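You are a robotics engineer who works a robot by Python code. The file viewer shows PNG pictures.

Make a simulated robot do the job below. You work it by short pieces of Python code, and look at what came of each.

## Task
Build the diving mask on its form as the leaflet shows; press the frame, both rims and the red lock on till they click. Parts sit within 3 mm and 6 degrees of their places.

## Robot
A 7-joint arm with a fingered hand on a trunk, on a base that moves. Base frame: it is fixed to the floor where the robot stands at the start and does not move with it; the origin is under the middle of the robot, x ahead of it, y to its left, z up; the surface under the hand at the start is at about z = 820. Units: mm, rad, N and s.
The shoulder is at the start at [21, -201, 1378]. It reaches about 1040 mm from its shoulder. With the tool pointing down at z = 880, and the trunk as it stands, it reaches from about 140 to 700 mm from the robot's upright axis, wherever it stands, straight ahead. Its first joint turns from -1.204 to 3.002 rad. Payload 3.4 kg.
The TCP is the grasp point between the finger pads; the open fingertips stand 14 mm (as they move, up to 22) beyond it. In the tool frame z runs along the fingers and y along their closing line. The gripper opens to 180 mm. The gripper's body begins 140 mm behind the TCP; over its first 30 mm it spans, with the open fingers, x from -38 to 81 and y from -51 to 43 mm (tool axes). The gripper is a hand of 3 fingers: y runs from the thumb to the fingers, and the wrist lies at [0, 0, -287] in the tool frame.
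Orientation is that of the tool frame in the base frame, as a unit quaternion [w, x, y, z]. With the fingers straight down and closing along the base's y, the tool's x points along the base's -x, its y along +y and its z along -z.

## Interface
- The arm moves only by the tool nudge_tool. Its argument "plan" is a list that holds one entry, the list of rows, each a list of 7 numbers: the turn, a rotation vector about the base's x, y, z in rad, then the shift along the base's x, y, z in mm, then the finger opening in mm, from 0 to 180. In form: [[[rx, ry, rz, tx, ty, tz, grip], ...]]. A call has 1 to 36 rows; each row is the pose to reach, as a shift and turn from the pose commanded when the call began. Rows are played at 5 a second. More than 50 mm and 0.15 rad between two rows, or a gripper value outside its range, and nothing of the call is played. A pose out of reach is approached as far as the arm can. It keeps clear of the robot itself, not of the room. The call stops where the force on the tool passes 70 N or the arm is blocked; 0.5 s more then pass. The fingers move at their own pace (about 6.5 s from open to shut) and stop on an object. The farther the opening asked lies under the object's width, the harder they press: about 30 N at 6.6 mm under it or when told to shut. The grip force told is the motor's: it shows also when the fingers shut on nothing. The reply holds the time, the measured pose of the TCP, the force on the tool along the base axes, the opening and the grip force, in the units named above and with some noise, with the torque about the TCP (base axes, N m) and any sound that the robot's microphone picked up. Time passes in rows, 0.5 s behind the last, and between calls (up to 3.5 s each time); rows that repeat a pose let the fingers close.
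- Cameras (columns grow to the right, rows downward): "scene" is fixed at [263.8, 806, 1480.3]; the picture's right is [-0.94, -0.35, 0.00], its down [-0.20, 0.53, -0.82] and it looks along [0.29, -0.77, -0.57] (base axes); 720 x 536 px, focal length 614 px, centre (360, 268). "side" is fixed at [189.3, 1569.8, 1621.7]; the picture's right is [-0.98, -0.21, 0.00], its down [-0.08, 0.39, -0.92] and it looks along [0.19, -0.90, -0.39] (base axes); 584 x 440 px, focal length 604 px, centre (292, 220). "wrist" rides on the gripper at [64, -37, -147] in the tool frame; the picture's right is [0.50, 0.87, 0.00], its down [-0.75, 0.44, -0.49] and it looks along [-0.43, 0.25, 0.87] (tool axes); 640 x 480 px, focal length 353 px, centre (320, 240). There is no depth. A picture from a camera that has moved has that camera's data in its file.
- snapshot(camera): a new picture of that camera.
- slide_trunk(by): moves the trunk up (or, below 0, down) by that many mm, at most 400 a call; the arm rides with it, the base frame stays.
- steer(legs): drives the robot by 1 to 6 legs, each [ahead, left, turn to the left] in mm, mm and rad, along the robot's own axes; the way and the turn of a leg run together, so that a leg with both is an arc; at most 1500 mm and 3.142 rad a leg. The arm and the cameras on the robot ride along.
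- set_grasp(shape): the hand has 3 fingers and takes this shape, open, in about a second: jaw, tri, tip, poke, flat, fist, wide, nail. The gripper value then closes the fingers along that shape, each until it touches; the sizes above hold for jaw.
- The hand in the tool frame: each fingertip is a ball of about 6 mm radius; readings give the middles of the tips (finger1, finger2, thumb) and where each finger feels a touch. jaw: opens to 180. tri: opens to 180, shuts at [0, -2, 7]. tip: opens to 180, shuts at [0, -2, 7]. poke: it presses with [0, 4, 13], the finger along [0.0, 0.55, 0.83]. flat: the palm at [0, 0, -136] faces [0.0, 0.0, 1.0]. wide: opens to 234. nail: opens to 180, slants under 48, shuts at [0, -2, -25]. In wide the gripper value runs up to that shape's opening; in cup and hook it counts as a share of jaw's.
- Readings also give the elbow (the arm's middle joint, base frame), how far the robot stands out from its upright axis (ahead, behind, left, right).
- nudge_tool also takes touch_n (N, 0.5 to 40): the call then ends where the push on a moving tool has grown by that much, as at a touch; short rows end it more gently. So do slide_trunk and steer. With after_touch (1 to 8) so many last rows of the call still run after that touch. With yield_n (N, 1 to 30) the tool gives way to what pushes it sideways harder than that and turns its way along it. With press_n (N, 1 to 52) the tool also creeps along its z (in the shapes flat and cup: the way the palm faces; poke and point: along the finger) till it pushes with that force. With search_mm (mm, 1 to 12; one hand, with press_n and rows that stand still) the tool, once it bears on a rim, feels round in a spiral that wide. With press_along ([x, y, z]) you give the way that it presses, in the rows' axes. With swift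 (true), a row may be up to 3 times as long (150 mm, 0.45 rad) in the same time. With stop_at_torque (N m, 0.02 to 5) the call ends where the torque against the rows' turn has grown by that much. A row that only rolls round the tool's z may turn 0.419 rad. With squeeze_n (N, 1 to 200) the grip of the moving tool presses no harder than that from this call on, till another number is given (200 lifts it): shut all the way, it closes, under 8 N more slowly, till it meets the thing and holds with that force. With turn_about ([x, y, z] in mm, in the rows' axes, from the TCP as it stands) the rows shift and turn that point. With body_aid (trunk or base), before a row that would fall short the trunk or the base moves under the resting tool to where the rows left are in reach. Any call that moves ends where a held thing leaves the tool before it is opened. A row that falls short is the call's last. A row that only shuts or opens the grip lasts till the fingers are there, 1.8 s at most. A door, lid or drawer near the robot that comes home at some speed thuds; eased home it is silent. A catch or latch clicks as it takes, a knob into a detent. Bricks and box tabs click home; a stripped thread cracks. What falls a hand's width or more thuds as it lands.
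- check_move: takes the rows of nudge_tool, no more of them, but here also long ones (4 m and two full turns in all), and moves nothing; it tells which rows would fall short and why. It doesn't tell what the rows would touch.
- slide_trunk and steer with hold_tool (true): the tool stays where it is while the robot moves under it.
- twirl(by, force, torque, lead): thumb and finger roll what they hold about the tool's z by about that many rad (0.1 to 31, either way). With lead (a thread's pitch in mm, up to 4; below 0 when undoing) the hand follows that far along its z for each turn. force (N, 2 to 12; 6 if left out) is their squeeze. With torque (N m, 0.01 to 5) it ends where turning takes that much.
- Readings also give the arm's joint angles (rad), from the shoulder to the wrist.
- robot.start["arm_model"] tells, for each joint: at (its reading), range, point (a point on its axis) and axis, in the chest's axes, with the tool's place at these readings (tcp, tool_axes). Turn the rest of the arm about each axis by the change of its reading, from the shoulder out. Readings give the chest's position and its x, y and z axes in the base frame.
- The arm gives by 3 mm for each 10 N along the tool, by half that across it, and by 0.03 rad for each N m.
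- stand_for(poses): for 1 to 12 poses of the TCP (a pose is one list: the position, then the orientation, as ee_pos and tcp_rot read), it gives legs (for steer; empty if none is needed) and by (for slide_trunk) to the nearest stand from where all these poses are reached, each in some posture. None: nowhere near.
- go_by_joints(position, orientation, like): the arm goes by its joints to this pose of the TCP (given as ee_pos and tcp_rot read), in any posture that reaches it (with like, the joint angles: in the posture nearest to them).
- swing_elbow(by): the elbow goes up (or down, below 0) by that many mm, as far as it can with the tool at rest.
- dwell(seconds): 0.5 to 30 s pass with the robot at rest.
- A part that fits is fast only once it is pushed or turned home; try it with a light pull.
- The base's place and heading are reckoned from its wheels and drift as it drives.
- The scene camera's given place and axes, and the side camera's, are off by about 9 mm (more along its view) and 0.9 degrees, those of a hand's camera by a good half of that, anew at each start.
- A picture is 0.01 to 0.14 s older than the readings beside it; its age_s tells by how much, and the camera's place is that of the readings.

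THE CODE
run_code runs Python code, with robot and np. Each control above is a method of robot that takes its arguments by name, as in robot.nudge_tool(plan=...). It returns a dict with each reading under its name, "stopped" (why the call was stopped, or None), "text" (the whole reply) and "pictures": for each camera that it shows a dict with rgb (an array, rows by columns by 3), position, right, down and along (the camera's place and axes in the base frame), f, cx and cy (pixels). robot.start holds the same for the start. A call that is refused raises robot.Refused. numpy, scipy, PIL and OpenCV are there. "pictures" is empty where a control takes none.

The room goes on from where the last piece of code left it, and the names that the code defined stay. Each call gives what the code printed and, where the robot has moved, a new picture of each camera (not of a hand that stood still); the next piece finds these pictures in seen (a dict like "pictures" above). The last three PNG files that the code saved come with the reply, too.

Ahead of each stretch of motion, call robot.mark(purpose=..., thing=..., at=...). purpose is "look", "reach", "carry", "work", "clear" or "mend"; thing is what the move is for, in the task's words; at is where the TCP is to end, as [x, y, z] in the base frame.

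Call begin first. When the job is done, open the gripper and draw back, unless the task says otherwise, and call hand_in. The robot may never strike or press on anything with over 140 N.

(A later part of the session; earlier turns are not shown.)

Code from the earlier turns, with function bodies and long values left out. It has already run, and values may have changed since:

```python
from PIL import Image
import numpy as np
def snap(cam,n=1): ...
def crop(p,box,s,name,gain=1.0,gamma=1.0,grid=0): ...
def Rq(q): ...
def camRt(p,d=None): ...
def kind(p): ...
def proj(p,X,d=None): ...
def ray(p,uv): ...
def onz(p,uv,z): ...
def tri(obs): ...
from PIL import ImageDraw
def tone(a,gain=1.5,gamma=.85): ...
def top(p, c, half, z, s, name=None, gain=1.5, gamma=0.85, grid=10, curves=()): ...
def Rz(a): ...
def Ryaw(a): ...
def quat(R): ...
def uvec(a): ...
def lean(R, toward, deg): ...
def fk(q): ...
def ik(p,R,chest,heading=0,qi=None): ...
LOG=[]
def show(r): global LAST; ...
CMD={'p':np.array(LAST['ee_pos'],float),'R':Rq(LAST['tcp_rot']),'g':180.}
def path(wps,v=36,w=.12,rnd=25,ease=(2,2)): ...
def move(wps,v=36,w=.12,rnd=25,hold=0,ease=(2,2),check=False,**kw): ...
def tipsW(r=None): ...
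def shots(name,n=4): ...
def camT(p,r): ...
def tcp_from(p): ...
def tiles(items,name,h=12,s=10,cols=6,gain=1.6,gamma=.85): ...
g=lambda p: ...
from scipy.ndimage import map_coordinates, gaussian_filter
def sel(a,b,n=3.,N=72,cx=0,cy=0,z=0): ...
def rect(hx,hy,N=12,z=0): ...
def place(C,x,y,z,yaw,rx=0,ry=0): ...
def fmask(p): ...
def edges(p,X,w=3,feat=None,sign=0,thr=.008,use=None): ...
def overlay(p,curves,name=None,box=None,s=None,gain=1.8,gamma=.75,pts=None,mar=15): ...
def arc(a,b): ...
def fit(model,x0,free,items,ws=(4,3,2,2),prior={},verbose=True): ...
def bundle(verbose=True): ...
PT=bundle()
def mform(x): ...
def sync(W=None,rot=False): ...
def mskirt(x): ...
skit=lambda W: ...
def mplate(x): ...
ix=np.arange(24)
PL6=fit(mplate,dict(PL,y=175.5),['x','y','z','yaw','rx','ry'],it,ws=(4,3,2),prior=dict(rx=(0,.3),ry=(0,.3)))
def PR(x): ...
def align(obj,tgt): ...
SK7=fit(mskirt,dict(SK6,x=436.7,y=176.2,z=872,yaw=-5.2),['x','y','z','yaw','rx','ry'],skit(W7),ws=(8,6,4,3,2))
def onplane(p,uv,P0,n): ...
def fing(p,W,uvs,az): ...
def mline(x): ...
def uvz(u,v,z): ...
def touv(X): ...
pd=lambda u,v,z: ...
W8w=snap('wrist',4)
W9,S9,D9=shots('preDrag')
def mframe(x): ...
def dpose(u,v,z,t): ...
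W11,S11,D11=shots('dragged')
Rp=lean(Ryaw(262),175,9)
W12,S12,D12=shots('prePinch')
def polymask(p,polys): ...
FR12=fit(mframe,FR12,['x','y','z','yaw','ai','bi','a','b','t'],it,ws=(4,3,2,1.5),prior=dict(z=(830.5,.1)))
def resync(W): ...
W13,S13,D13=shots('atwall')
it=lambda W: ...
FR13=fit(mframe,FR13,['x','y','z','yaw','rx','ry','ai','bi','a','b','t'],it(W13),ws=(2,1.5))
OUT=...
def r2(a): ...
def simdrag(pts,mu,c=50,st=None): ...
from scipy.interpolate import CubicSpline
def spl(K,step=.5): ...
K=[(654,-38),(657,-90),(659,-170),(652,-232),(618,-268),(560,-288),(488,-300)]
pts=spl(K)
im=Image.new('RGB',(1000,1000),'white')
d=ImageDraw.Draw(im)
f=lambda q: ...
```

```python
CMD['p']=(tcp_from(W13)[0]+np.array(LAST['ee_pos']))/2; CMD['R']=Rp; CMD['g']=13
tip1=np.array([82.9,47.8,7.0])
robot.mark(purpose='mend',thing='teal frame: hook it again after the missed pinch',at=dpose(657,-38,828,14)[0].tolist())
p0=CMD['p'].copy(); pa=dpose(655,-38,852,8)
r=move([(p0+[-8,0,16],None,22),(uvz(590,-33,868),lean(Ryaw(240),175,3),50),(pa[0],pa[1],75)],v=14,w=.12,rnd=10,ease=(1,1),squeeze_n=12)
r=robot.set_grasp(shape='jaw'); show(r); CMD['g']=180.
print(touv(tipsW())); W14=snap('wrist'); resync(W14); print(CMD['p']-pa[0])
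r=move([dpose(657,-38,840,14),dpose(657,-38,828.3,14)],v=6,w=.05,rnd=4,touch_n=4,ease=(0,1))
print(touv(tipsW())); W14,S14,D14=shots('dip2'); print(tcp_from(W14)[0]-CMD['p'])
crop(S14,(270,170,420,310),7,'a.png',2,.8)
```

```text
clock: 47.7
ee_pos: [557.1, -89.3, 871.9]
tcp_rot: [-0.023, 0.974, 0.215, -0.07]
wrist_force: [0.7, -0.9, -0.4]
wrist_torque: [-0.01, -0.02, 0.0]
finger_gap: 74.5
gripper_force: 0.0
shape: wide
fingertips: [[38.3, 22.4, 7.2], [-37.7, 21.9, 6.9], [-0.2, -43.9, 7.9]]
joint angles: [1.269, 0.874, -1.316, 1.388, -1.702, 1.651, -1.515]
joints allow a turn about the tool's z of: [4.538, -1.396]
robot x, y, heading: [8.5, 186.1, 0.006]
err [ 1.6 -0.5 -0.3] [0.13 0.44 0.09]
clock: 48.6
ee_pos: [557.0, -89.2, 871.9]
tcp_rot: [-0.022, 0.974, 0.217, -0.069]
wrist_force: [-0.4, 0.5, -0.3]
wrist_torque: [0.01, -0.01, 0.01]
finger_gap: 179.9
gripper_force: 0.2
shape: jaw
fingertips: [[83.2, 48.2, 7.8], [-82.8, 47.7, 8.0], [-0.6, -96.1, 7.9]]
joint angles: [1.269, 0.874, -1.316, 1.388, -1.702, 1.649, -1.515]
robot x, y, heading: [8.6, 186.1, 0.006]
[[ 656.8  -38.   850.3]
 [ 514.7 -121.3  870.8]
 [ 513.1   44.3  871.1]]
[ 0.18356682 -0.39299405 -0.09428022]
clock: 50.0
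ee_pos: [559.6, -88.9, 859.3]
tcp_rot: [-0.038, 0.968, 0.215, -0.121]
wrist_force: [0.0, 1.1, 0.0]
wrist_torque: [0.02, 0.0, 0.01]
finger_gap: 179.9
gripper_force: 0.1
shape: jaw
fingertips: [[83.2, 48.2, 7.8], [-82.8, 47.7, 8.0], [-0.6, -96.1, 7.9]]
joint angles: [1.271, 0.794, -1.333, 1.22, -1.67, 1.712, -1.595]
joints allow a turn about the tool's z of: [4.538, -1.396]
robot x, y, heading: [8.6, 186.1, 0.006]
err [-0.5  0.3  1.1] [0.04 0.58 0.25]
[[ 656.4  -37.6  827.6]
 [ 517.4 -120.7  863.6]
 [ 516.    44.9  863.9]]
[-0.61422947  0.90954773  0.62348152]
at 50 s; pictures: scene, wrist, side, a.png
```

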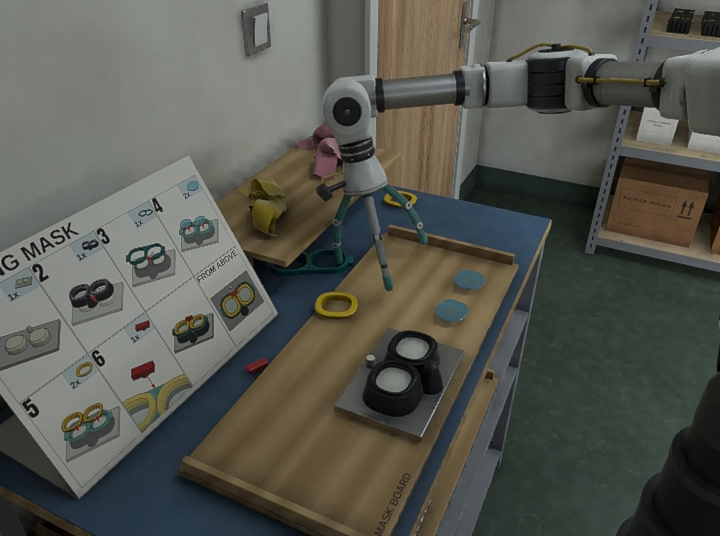

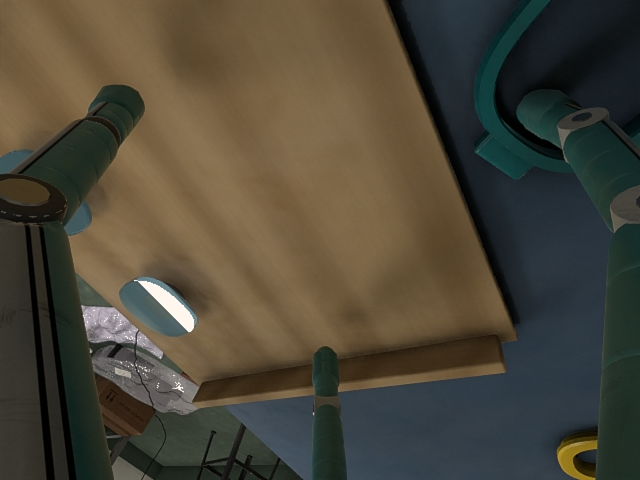

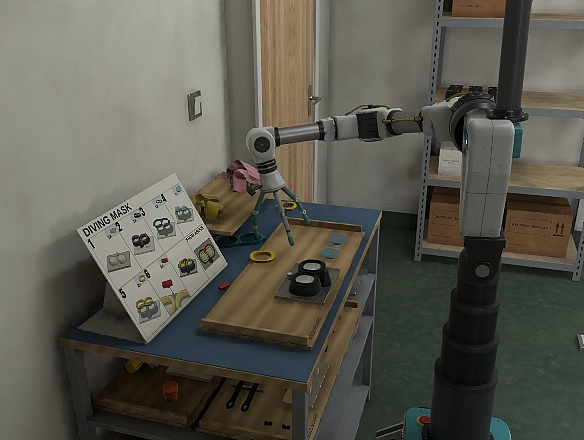

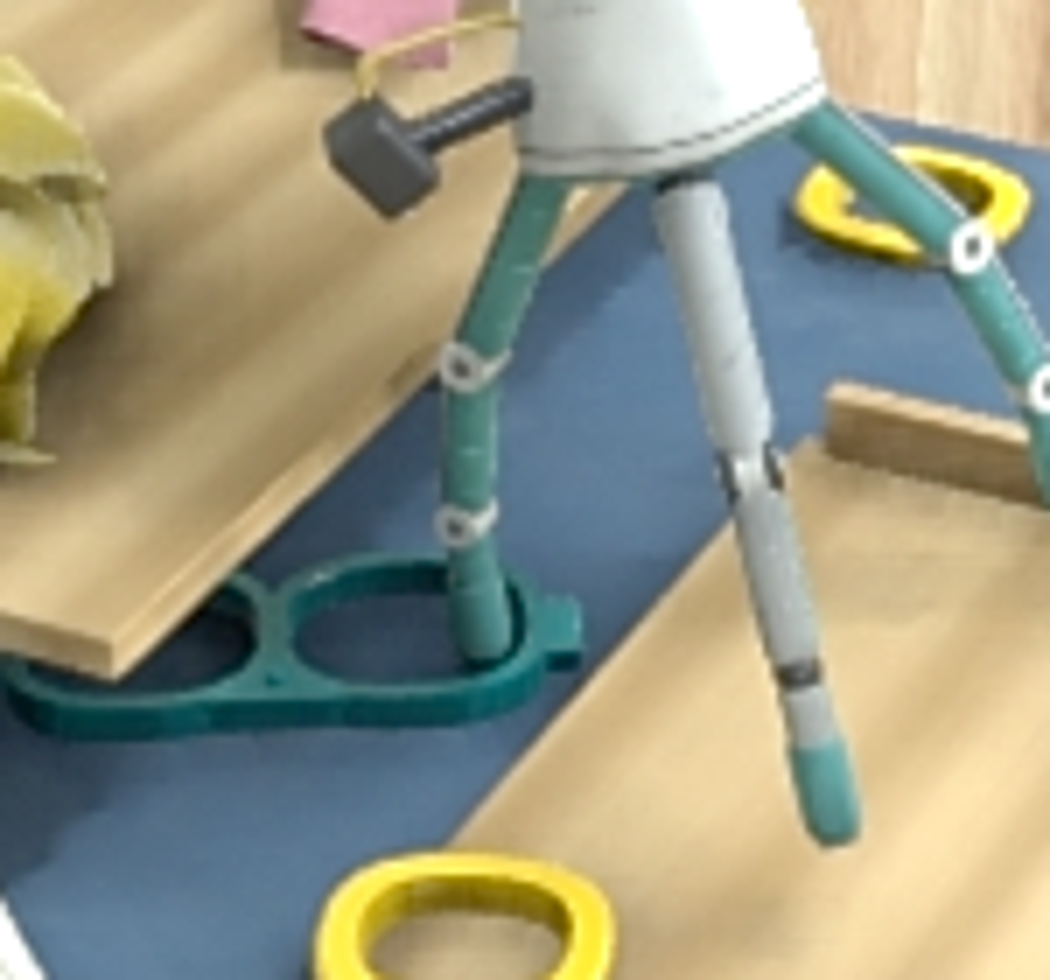

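```python
K=[(657,-38),(660,-90),(662,-165),(654,-228),(618,-264),(560,-283),(492,-292)]
pts=spl(K)
for mu in(.2,.8):
    o=simdrag(pts,mu); print(o[-1].round(1),o[:,3].min().round(1),o[:,4].min().round(1))
k1=int(np.argmin(abs(pts[:,1]+205)))
robot.mark(purpose='work',thing='teal frame: slide it out onto the open table',at=dpose(492,-292,828.3,14)[0].tolist())
r=move([dpose(*pts[k],828.3,14) for k in np.linspace(0,k1,12).astype(int)[1:]],v=12,rnd=0,ease=(2,1))
print(touv(tipsW()),o[k1-1]); W15,S15,D15=shots('drag2'); crop(S15,(300,150,460,290),7,'a.png',2,.8)
```

```text
[ 549.5 -266.2  114.    41.6   26.9] 1.6 11.5
[ 549.3 -265.8  108.4   45.1   23.3] 3.0 15.6
clock: 53.7
ee_pos: [548.8, -255.4, 858.1]
tcp_rot: [-0.039, 0.968, 0.215, -0.121]
wrist_force: [0.5, 0.1, 0.3]
wrist_torque: [0.01, -0.03, 0.02]
finger_gap: 179.9
gripper_force: 0.1
shape: jaw
fingertips: [[83.2, 48.2, 7.8], [-82.8, 47.7, 8.0], [-0.6, -96.1, 7.9]]
joint angles: [1.265, 0.981, -1.321, 1.056, -1.682, 1.7, -1.944]
joints allow a turn about the tool's z of: [4.887, -1.047]
robot x, y, heading: [8.5, 186.1, 0.006]
err [ 0.1  0.3 -0.1] [0.15 0.6  0.23]
[[ 660.8 -204.3  826.3]
 [ 521.7 -287.5  862.3]
 [ 520.4 -121.9  862.8]] [ 673.2194177  -144.00325246  156.80504955    3.75968466   68.06087782]
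at 54 s; pictures: scene, wrist, side, a.png
```

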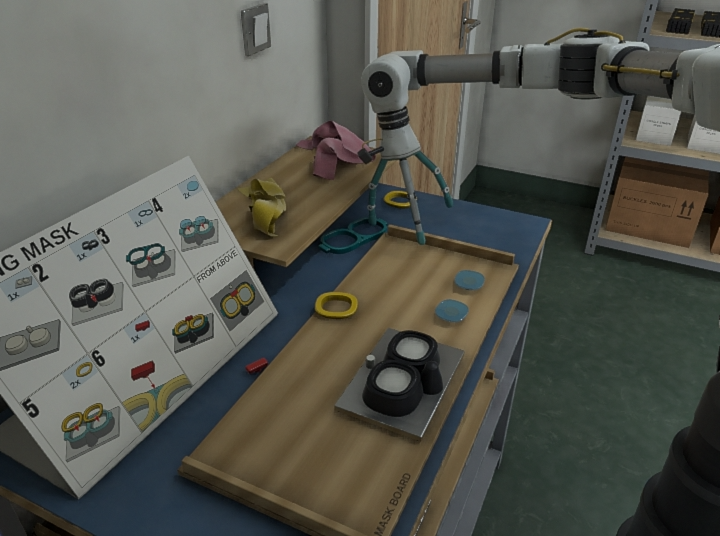

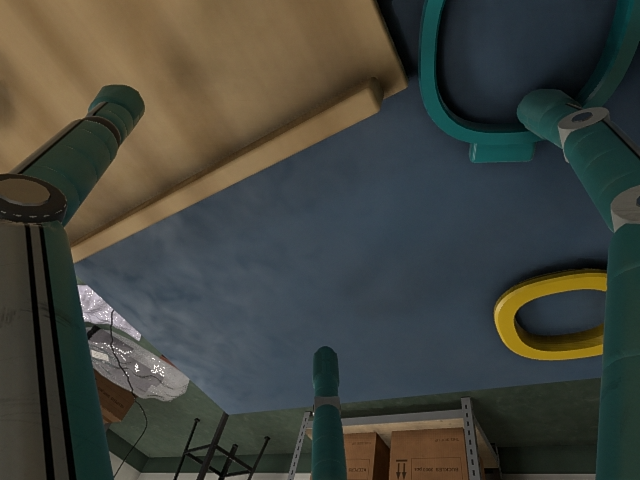

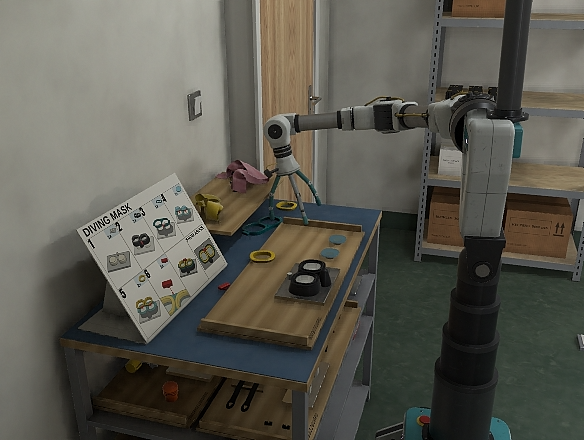

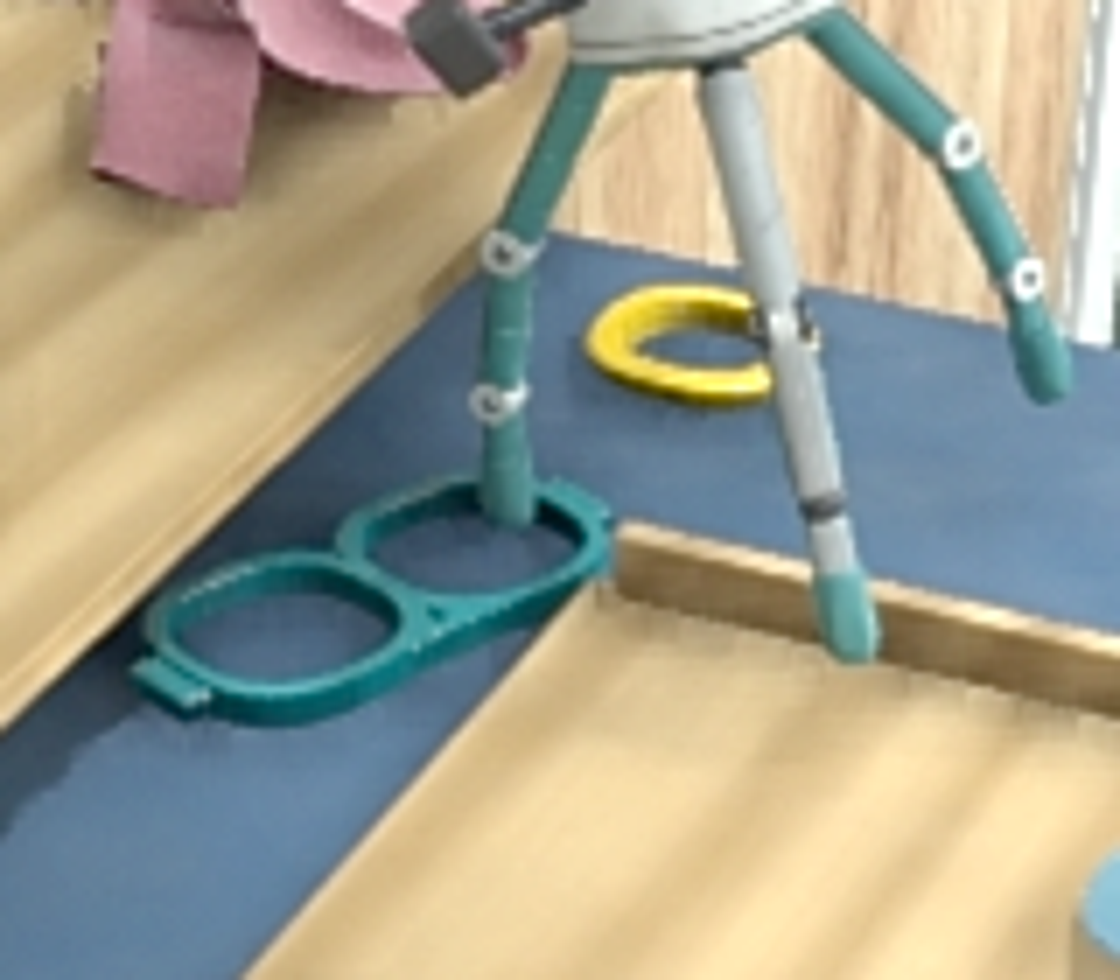

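```python
r=move([dpose(*pts[k],829,14) for k in np.linspace(k1,len(pts)-1,18).astype(int)[1:]],v=12,rnd=0,ease=(1,2))
print(touv(tipsW())); W16,S16,D16=shots('drag3')
fy=110-5.2; fc=uvz(549.4,-266,0)
gp=fc-18*uvec(fy)
robot.mark(purpose='reach',thing='teal frame',at=(gp+[0,0,835]).tolist())
r=move([dpose(494,-291,855,10),(gp+[0,0,885],Ryaw(fy+90),130)],v=12,w=.05,rnd=12,ease=(1,1))
W17,S17,D17=shots('overframe'); resync(W17)
top(W17,fc[:2],100,832,5,'a.png',2.5,.75)
```

```text
clock: 57.9
ee_pos: [372.6, -327.8, 859.3]
tcp_rot: [-0.038, 0.968, 0.215, -0.12]
wrist_force: [-0.4, -0.2, 0.6]
wrist_torque: [0.02, -0.03, 0.0]
finger_gap: 179.9
gripper_force: 0.1
shape: jaw
fingertips: [[82.6, 48.3, 6.3], [-82.8, 47.7, 8.0], [-0.6, -96.1, 7.9]]
joint angles: [1.087, 1.473, -1.311, 1.557, -1.58, 1.566, -1.927]
joints allow a turn about the tool's z of: [4.887, -1.047]
robot x, y, heading: [8.5, 186.1, 0.006]
err [-0.1 -0.6  0.4] [0.06 0.47 0.24]
[[ 491.9 -292.8  829.3]
 [ 352.8 -375.6  863.5]
 [ 351.4 -210.   863.8]]
clock: 61.6
ee_pos: [528.4, -333.3, 885.4]
tcp_rot: [-0.002, 0.992, 0.129, -0.004]
wrist_force: [0.5, 0.1, -0.6]
wrist_torque: [-0.02, -0.01, 0.0]
finger_gap: 129.9
gripper_force: 0.1
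shape: jaw
fingertips: [[61.4, 36.4, 6.9], [-60.9, 34.8, 8.1], [-0.1, -71.4, 6.7]]
joint angles: [1.218, 1.269, -1.269, 1.306, -1.667, 1.487, -1.806]
joints allow a turn about the tool's z of: [4.712, -1.047]
robot x, y, heading: [8.6, 186.1, 0.006]
err [ 0.8 -1.2  0.4] [0.17 0.48 0.02]
at 62 s; pictures: scene, wrist, side, a.png
```

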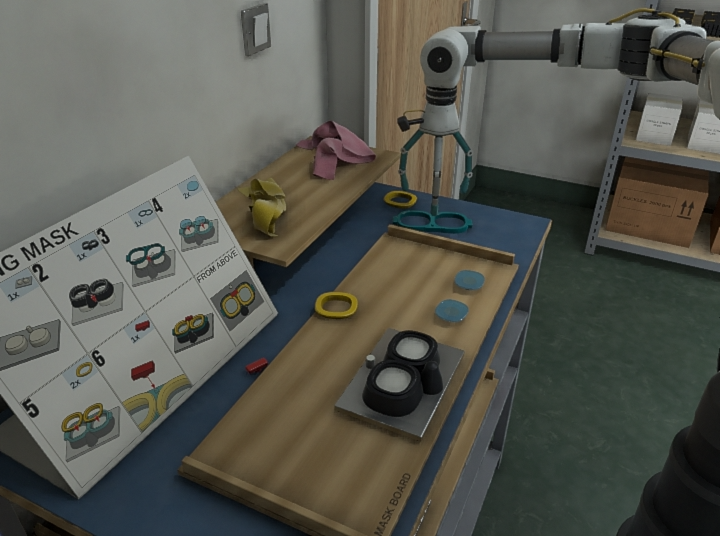

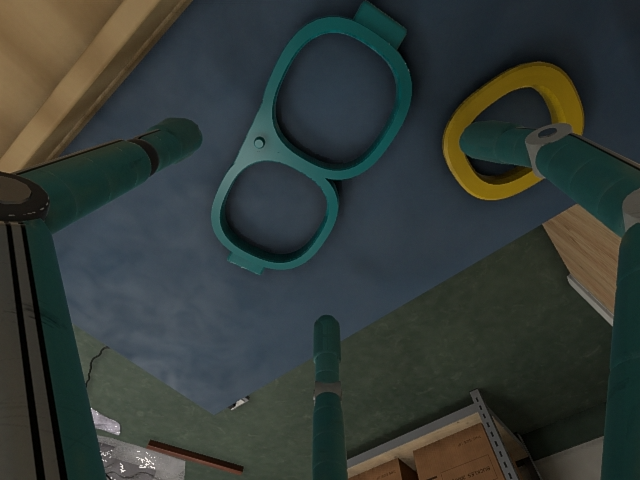

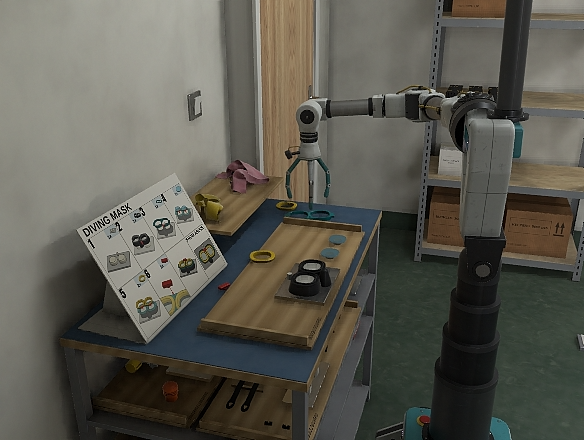

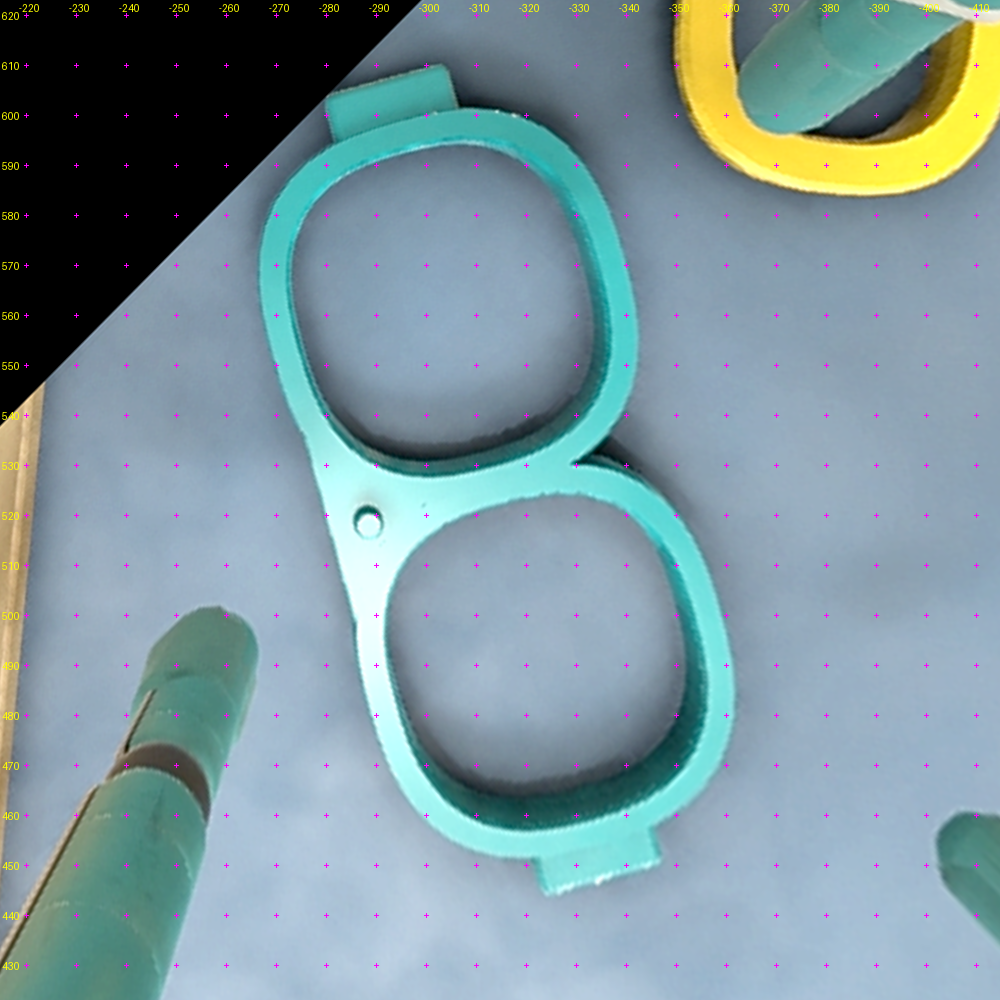

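```python
polymask(W17,[[(0,0),(1,0),(1,1)]])
FR17=fit(mframe,dict(FR13,x=526.3,y=-314.2,z=832,yaw=105.3,rx=0,ry=0),['x','y','z','yaw','rx','ry','ai','bi','a','b'],[(W17,'Li',{}),(W17,'Ri',{}),(W17,'L',dict(use=arc(350,65)|arc(115,215))),(W17,'R',dict(use=arc(125,245)|arc(295,10)))],ws=(2,1.5,1))
overlay(W17,[mframe(FR17)[k] for k in('L','R','Li','Ri')],'a.png',gain=2.5)
gp=place(np.array([[-13.5,0,0]]),FR17['x'],FR17['y'],0,FR17['yaw'])[0]
r=move([(gp+[0,0,858],Ryaw(90+FR17['yaw']),112),(gp+[0,0,842],None,110)],v=12,rnd=8,ease=(1,1))
r=move([(gp+[0,0,829],None,110)],v=2,touch_n=2.5,ease=(0,0))
W18,S18,D18=shots('frametouch'); print(tcp_from(W18)[0],tipsW())
```

```text
{'x': 526.21, 'y': -314.05, 'z': 832.71, 'yaw': 105.35, 'rx': 0.02, 'ry': -0.54, 'ai': 32.91, 'bi': 31.08, 'a': 38.24, 'b': 36.19} n [70, 57, 37, 41] med 0.08
clock: 63.1
ee_pos: [529.6, -327.3, 842.7]
tcp_rot: [-0.001, 0.991, 0.134, -0.003]
wrist_force: [-0.1, -0.6, -0.3]
wrist_torque: [-0.01, 0.05, -0.01]
finger_gap: 111.1
gripper_force: 0.0
shape: jaw
fingertips: [[52.6, 31.6, 8.1], [-53.7, 30.6, 8.2], [0.3, -62.9, 7.3]]
joint angles: [1.155, 1.239, -1.285, 1.279, -1.672, 1.405, -1.812]
joints allow a turn about the tool's z of: [4.712, -1.047]
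robot x, y, heading: [8.5, 186.1, 0.006]
err [-0.2 -0.2  0.7] [0.07 0.36 0.05]
clock: 65.0
ee_pos: [528.7, -327.4, 834.1]
tcp_rot: [0.0, 0.991, 0.134, -0.003]
wrist_force: [-0.4, -0.4, 0.1]
wrist_torque: [0.0, 0.0, 0.01]
finger_gap: 111.2
gripper_force: 0.1
shape: jaw
fingertips: [[54.5, 30.8, 6.2], [-53.8, 30.8, 8.0], [0.3, -62.9, 7.3]]
touch: [[55.0, 33.8, 14.6], -, -]
joint angles: [1.141, 1.237, -1.286, 1.274, -1.672, 1.388, -1.813]
joints allow a turn about the tool's z of: [4.712, -1.047]
robot x, y, heading: [8.5, 186.1, 0.006]
stopped in row 7: the force on the tool changed by as much as was asked; the commanded pose now lies on the row's line, as far along as the tool got
STOPPED: stopped in row 7: the force on the tool changed by as much as was asked; the commanded pose now lies on the row's line, as far along as the tool got
err [-1.1 -0.3  5.1] [-0.05  0.34  0.05]
[ 529.14219203 -326.76710352  833.21108854] [[ 589.3847757  -342.62506565  827.55130744]
 [ 484.9651134  -371.38837013  826.39526202]
 [ 512.24110091 -266.68495709  826.84891695]]
at 65 s; pictures: scene, wrist, side, a.png
```

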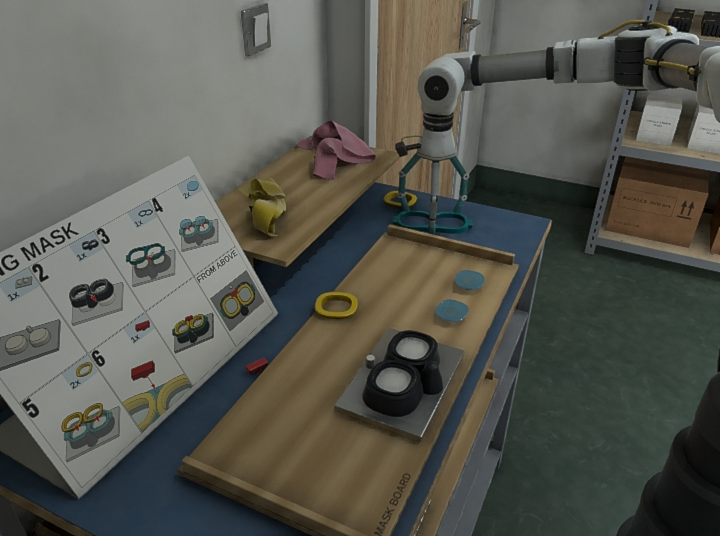

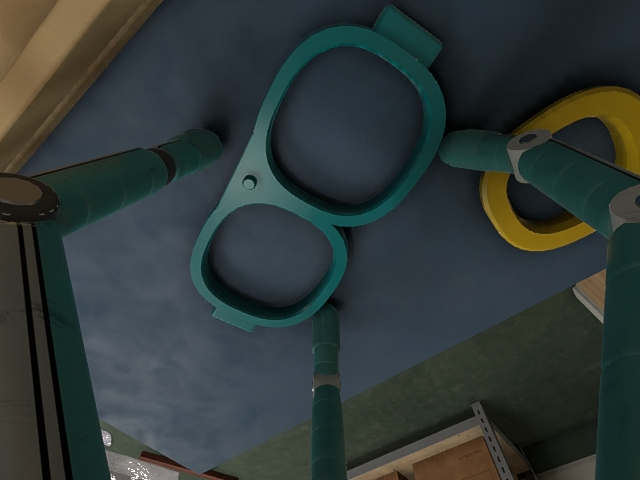

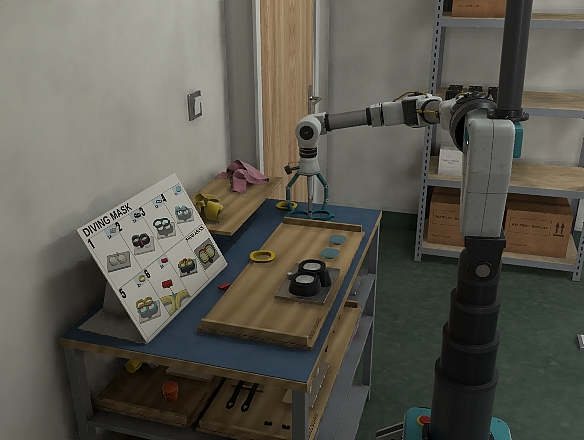

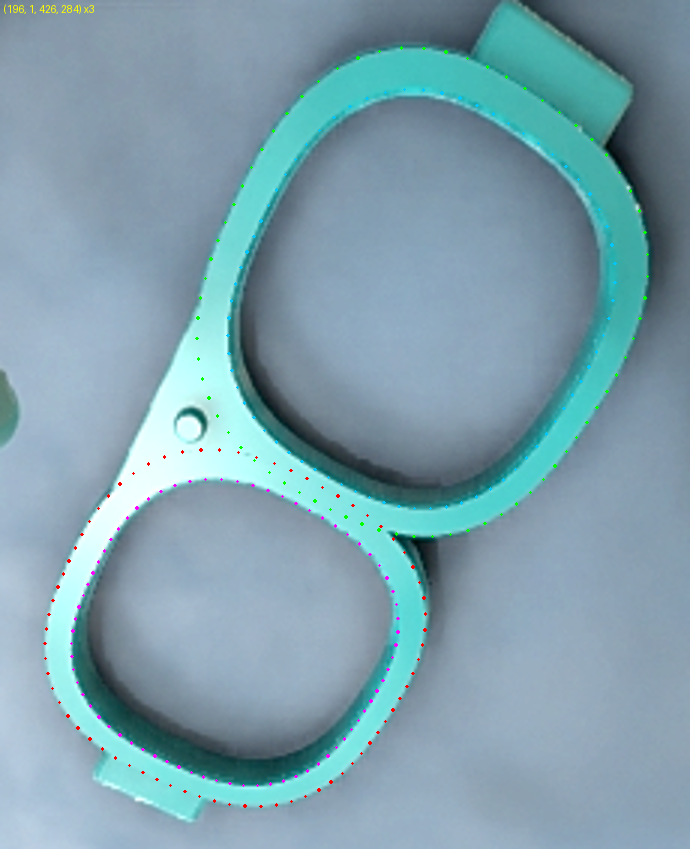

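```python
CMD['R']=Ryaw(90+FR17['yaw']); CMD['p']=np.array([gp[0],gp[1],833.7])
r=move([(CMD['p']+[0,0,.5],None,60)],hold=4,squeeze_n=9)
W19,S19,D19=shots('framegrip'); print(tcp_from(W19)[0])
crop(W19,(150,0,520,360),3,'a.png',2.2,.8)
```

```text
clock: 67.0
ee_pos: [528.8, -327.5, 834.3]
tcp_rot: [-0.002, 0.991, 0.134, -0.003]
wrist_force: [0.8, 0.0, 0.2]
mean force: [0.03, -0.2, 0.38]
wrist_torque: [-0.02, -0.01, -0.03]
finger_gap: 90.8
gripper_force: 8.9
shape: jaw
fingertips: [[42.6, 25.9, 7.3], [-43.6, 25.9, 6.9], [-0.7, -54.2, 7.0]]
touch: [[43.3, 20.9, 8.6], [-43.4, 21.5, 8.3], [-0.2, -51.1, 6.6]]
joint angles: [1.143, 1.236, -1.286, 1.272, -1.674, 1.391, -1.813]
joints allow a turn about the tool's z of: [4.712, -1.047]
robot x, y, heading: [8.6, 186.1, 0.006]
err [-1.  -0.4  0.1] [0.18 0.37 0.05]
[ 529.31134965 -326.83316203  833.48217553]
at 67 s; pictures: scene, wrist, side, a.png
```

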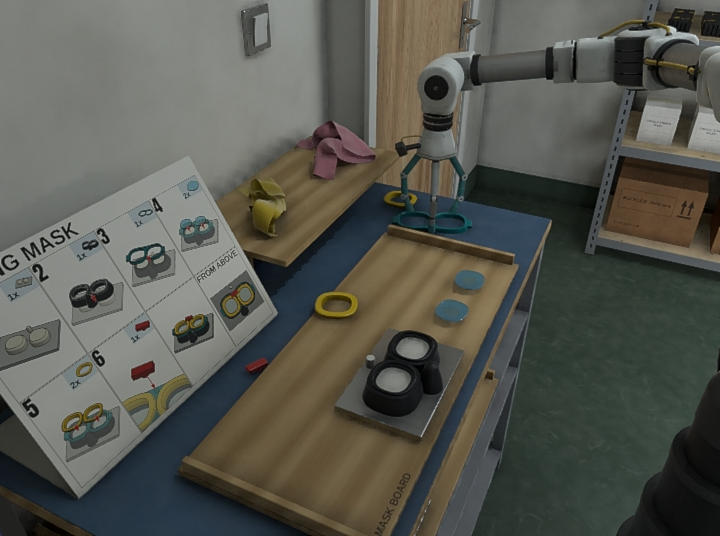

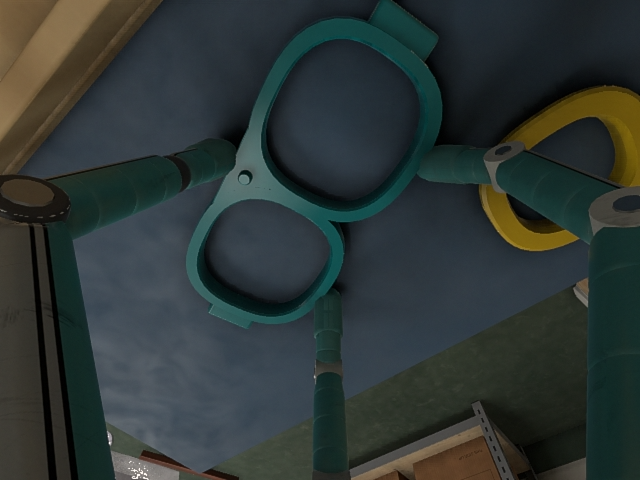

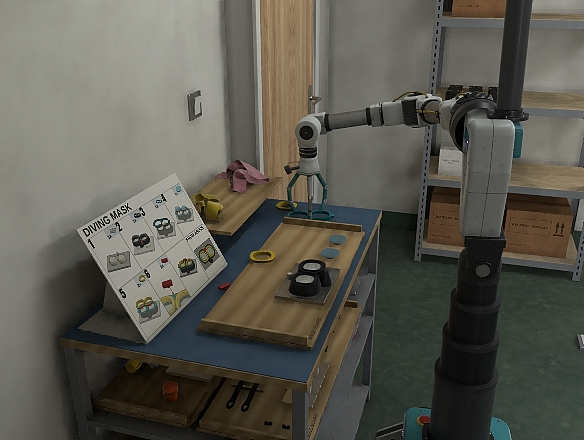

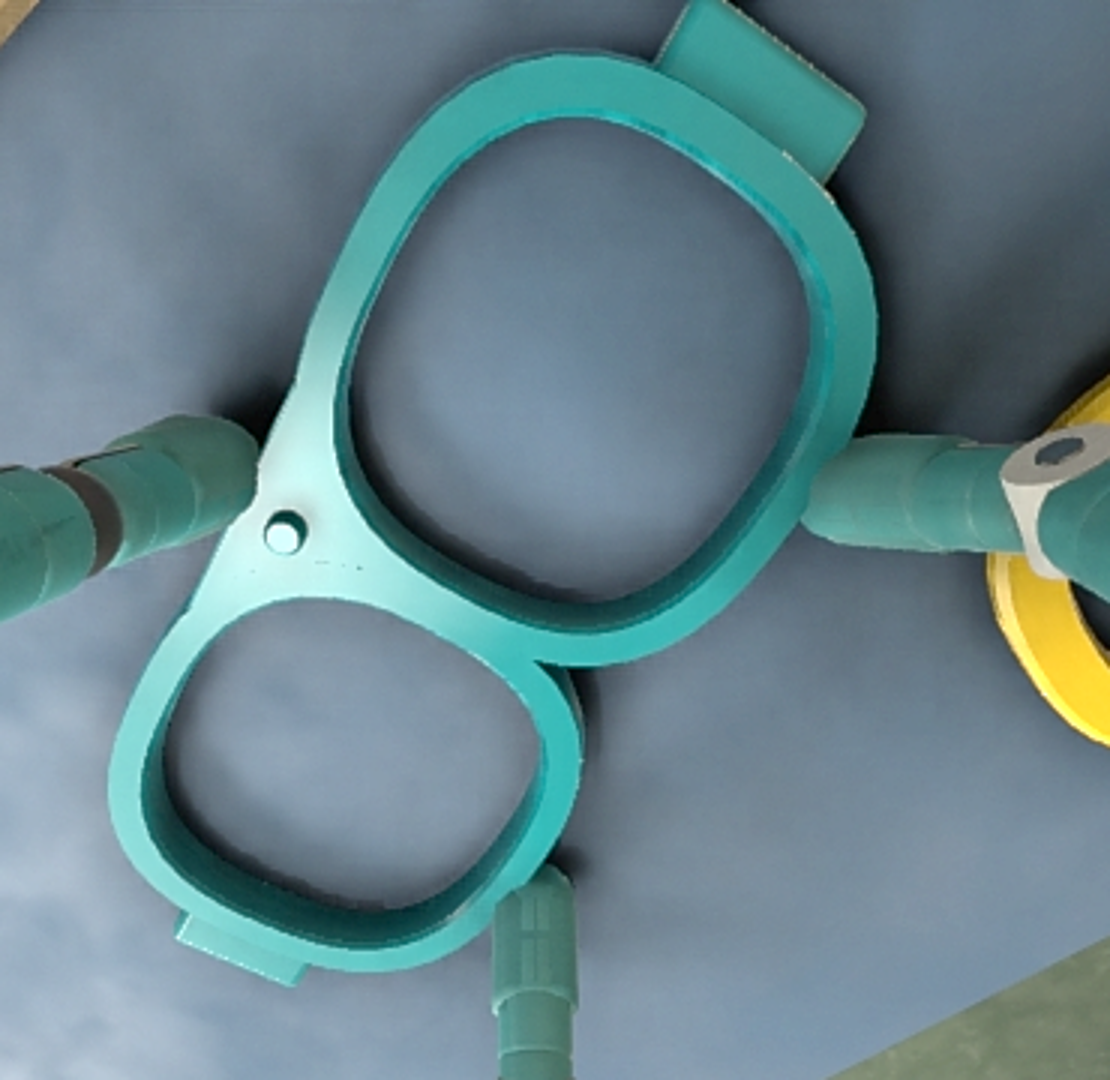

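```python
SK8=fit(mskirt,dict(SK7,h=36.7),['x','y','z','yaw','rx','ry'],skit(W8w)[:2],ws=(3,2,1.5))
PL8=fit(mplate,PL6,['x','y','z','yaw','rx','ry'],[(W8w,'0',{}),(W8w,'1',{}),(W8w,'2',{}),(W8w,'3',{}),(W8w,'peg',{})],ws=(3,2,1.5))
tp=place(np.array([[-15.7,0,0]]),437,177.3,0,-5)[0]
robot.mark(purpose='carry',thing='teal frame',at=(tp+[0,0,887]).tolist())
p0=CMD['p'].copy()
r=move([(p0+[0,0,50],None,None),(p0+[-10,50,85],Ryaw(185),None),(tp+[0,0,926],Ryaw(85),None),(tp+[0,0,900],None,None)],v=26,w=.11,rnd=22,ease=(3,3))
W20,S20,D20=shots('frameover'); print(tcp_from(W20)[0]-CMD['p']); resync(W20)
crop(W20,(150,0,520,360),3,'a.png',2.2,.8)
```

```text
{'x': 437.25, 'y': 176.64, 'z': 873.4, 'yaw': -4.8, 'rx': -0.16, 'ry': -0.25} n [55, 54] med 0.08
{'x': 436.78, 'y': 176.45, 'z': 843.89, 'yaw': -5.11, 'rx': 0.11, 'ry': -0.32} n [22, 22, 22, 17, 71] med 0.16
clock: 72.8
ee_pos: [420.8, 178.3, 901.5]
tcp_rot: [0.001, -0.678, 0.735, 0.004]
wrist_force: [-1.5, -0.4, 0.3]
wrist_torque: [-0.04, 0.02, -0.03]
finger_gap: 91.6
gripper_force: 8.4
shape: jaw
fingertips: [[44.2, 23.7, 7.4], [-43.5, 25.3, 6.2], [0.5, -55.0, 6.3]]
touch: [[42.7, 20.8, 8.2], [-44.0, 20.5, 8.6], [0.1, -51.2, 7.3]]
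joint angles: [1.274, 0.511, -1.358, 1.901, -1.826, 1.703, 1.422]
joints allow a turn about the tool's z of: [1.571, -4.363]
robot x, y, heading: [8.5, 186.1, 0.006]
err [-0.6 -0.4  1.5] [0.42 0.23 0.38]
[0.36749861 0.24967262 0.78805182]
at 73 s; pictures: scene, wrist, side, a.png
```

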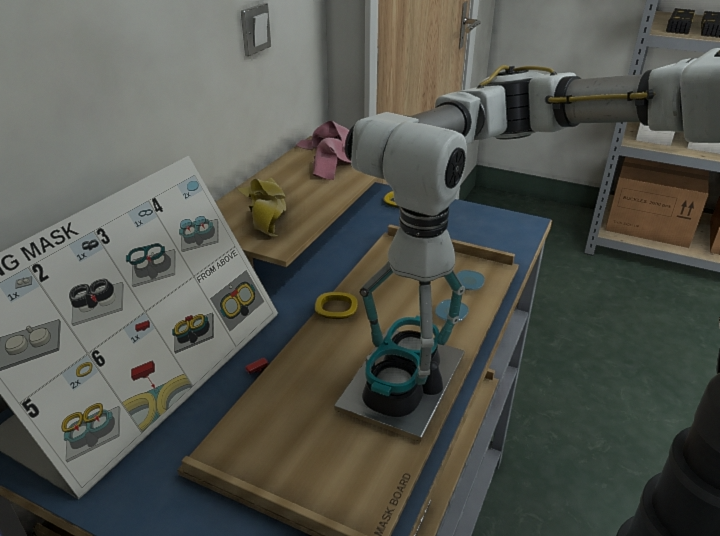

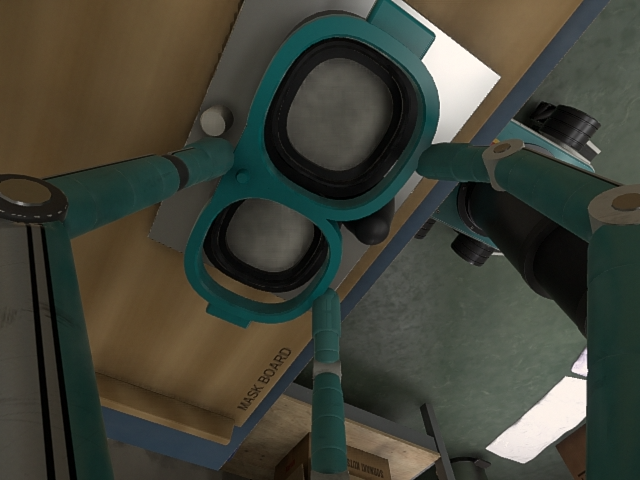

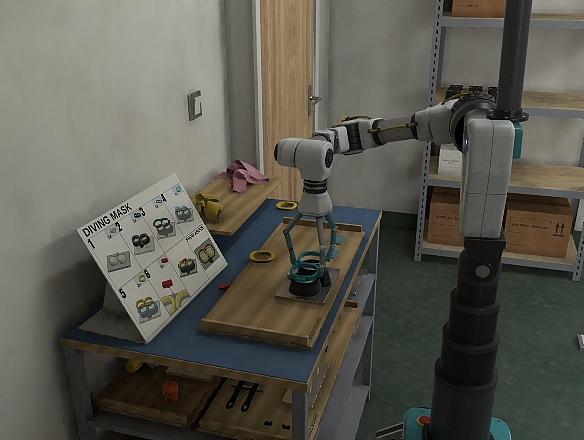

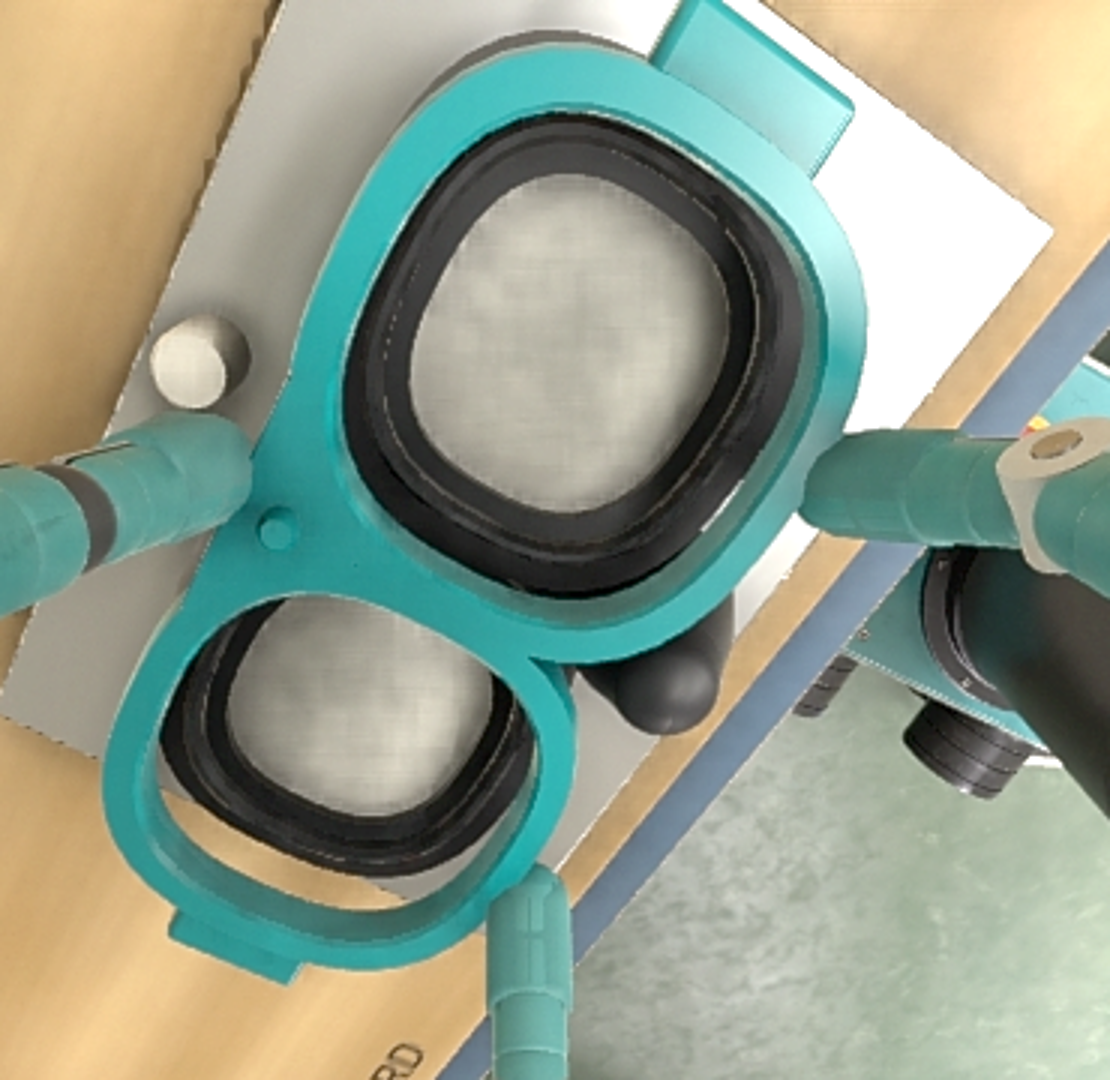

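```python
SK8=fit(mskirt,SK8,['ai','bi','zi'],[(W8w,'Li',{}),(W8w,'Ri',{})],ws=(3,2,1.5))
print(fit(mskirt,SK8,['x','y','z','yaw'],[(W8w,'Li',dict(use=arc(330,200))),(W8w,'Ri',{})],ws=(2,1.5),verbose=True)['x'])
polymask(W20,[[(0,170),(150,153),(185,145),(205,136),(232,142),(235,168),(150,205),(70,240),(100,480),(0,480)],[(416,160),(430,143),(485,143),(505,138),(640,190),(640,480),(590,480),(585,230),(495,190),(420,177)],[(311,300),(330,287),(342,300),(348,480),(310,480)]])
frit=lambda W:[(W,'Li',{}),(W,'Ri',dict(use=arc(60,200))),(W,'L',dict(use=arc(350,65)|arc(115,200))),(W,'R',dict(use=arc(125,245)|arc(295,10)))]
FR20=fit(mframe,dict(FR17,x=437.5,y=177,z=900,yaw=-4.5),['x','y','z','yaw','rx','ry'],frit(W20),ws=(5,3,2,1.5,1))
SK20=fit(mskirt,SK8,['x','y','z','yaw'],[(W20,'Li',dict(use=arc(330,200))),(W20,'Ri',{})],ws=(4,3,2,1.5))
PL20=fit(mplate,PL8,['x','y','z','yaw','rx','ry'],[(W20,'0',{}),(W20,'3',dict(use=ix<7)),(W20,'2',dict(use=ix>18)),(W20,'peg',{}),(W20,'1',dict(use=(ix<4)))],ws=(4,3,2,1.5))
overlay(W20,[mframe(FR20)[k] for k in('L','R','Li','Ri')]+[mskirt(SK20)[k] for k in('Li','Ri')],'a.png',gain=2.2)
overlay(S20,[mframe(FR20)[k] for k in('L','R','Li','Ri')]+[mskirt(SK20)[k] for k in('L','R')],'b.png',gain=2.2)
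```

```text
{'ai': 24.79, 'bi': 22.9, 'zi': -2.05} n [68, 72] med 0.18
{'x': 437.32, 'y': 176.5, 'z': 873.6, 'yaw': -4.84} n [47, 72] med 0.12
437.3194810470878
{'x': 437.9, 'y': 177.28, 'z': 898.88, 'yaw': -4.68, 'rx': -0.34, 'ry': -0.87} n [47, 21, 28, 36] med 0.16
{'x': 437.61, 'y': 176.41, 'z': 872.53, 'yaw': -4.93} n [47, 72] med 0.3
{'x': 437.15, 'y': 176.38, 'z': 842.83, 'yaw': -5.3, 'rx': -0.23, 'ry': -0.53} n [13, 7, 4, 57, 4] med 0.15
at 73 s; pictures: a.png, b.png
```

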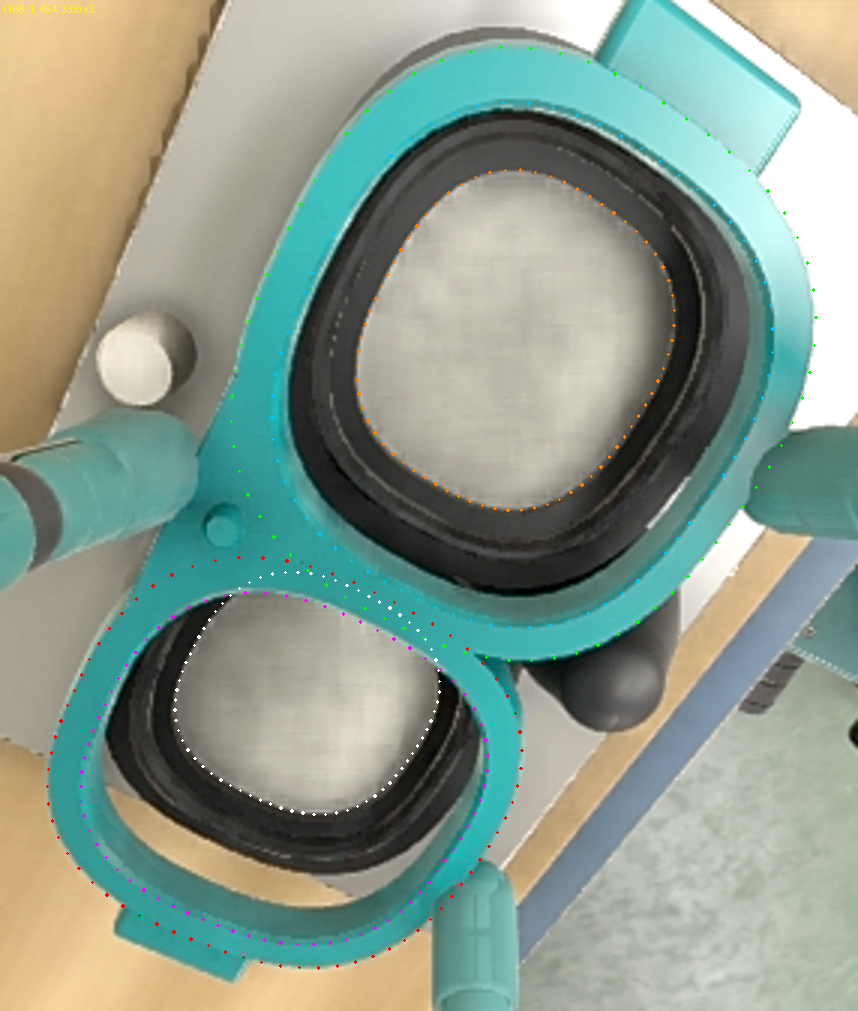

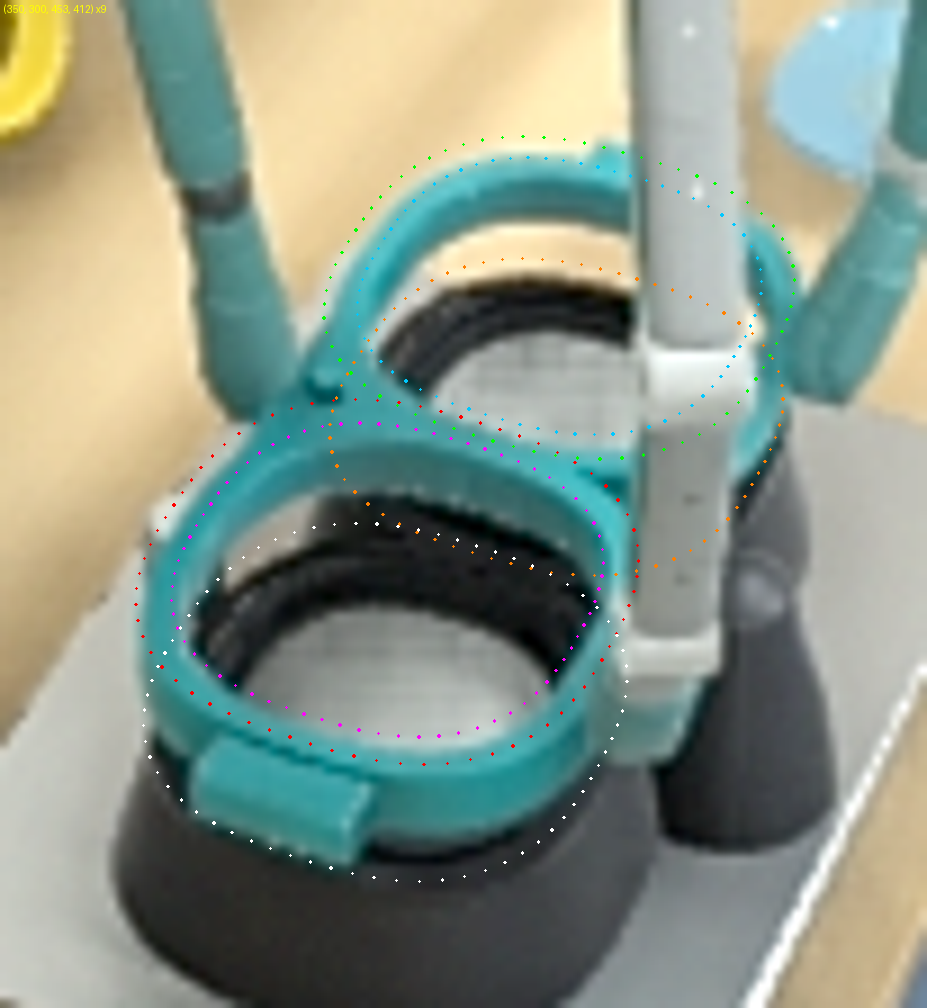

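```python
p,R=align(dict(x=437.9,y=177.2,z=898.9,yaw=-4.68),dict(x=437.6,y=176.45,z=895,yaw=-4.9))
r=move([(p,R,None),([p[0],p[1],882],None,None)],v=3,rnd=1,touch_n=4,ease=(0,0))
W21,S21,D21=shots('framedown'); print(tcp_from(W21)[0])
W21['_g']=gaussian_filter((W21['rgb']/255.)**.8,(.6,.6,0)); W21['_m']=W20['_m']
FR21=fit(mframe,dict(FR20,z=886),['x','y','z','yaw','rx','ry'],frit(W21),ws=(5,3,2,1.5,1))
SK21=fit(mskirt,SK20,['x','y','z','yaw'],[(W21,'Li',dict(use=arc(330,200))),(W21,'Ri',{})],ws=(4,3,2,1.5))
crop(W21,(150,0,520,360),3,'a.png',2.2,.8); crop(S21,(340,300,470,430),8,'b.png',2.2,.8)
```

```text
clock: 74.9
ee_pos: [419.4, 177.6, 886.4]
tcp_rot: [0.002, -0.674, 0.739, 0.004]
wrist_force: [-0.9, 0.1, 0.4]
wrist_torque: [0.01, 0.07, -0.02]
finger_gap: 91.5
gripper_force: 9.2
shape: jaw
fingertips: [[43.3, 23.4, 6.8], [-43.5, 25.3, 6.2], [0.5, -55.0, 6.3]]
touch: [[43.0, 20.2, 6.9], [-43.9, 21.8, 8.3], [0.5, -51.2, 6.9]]
joint angles: [1.253, 0.515, -1.37, 1.894, -1.848, 1.684, 1.422]
joints allow a turn about the tool's z of: [1.745, -4.363]
robot x, y, heading: [8.5, 186.1, 0.006]
heard: snap
stopped in row 7: the force on the tool changed by as much as was asked; the commanded pose now lies on the row's line, as far along as the tool got
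STOPPED: stopped in row 7: the force on the tool changed by as much as was asked; the commanded pose now lies on the row's line, as far along as the tool got
err [-1.6 -0.3  4.4] [ 0.49  0.14 -0.05]
[421.16682744 178.97933324 886.80337215]
{'x': 437.66, 'y': 177.29, 'z': 885.16, 'yaw': -5.01, 'rx': -0.94, 'ry': -0.13} n [48, 27, 28, 32] med 0.16
{'x': 437.5, 'y': 177.15, 'z': 872.56, 'yaw': -4.85} n [46, 70] med 0.15
at 75 s; pictures: scene, wrist, side, a.png, b.png
```

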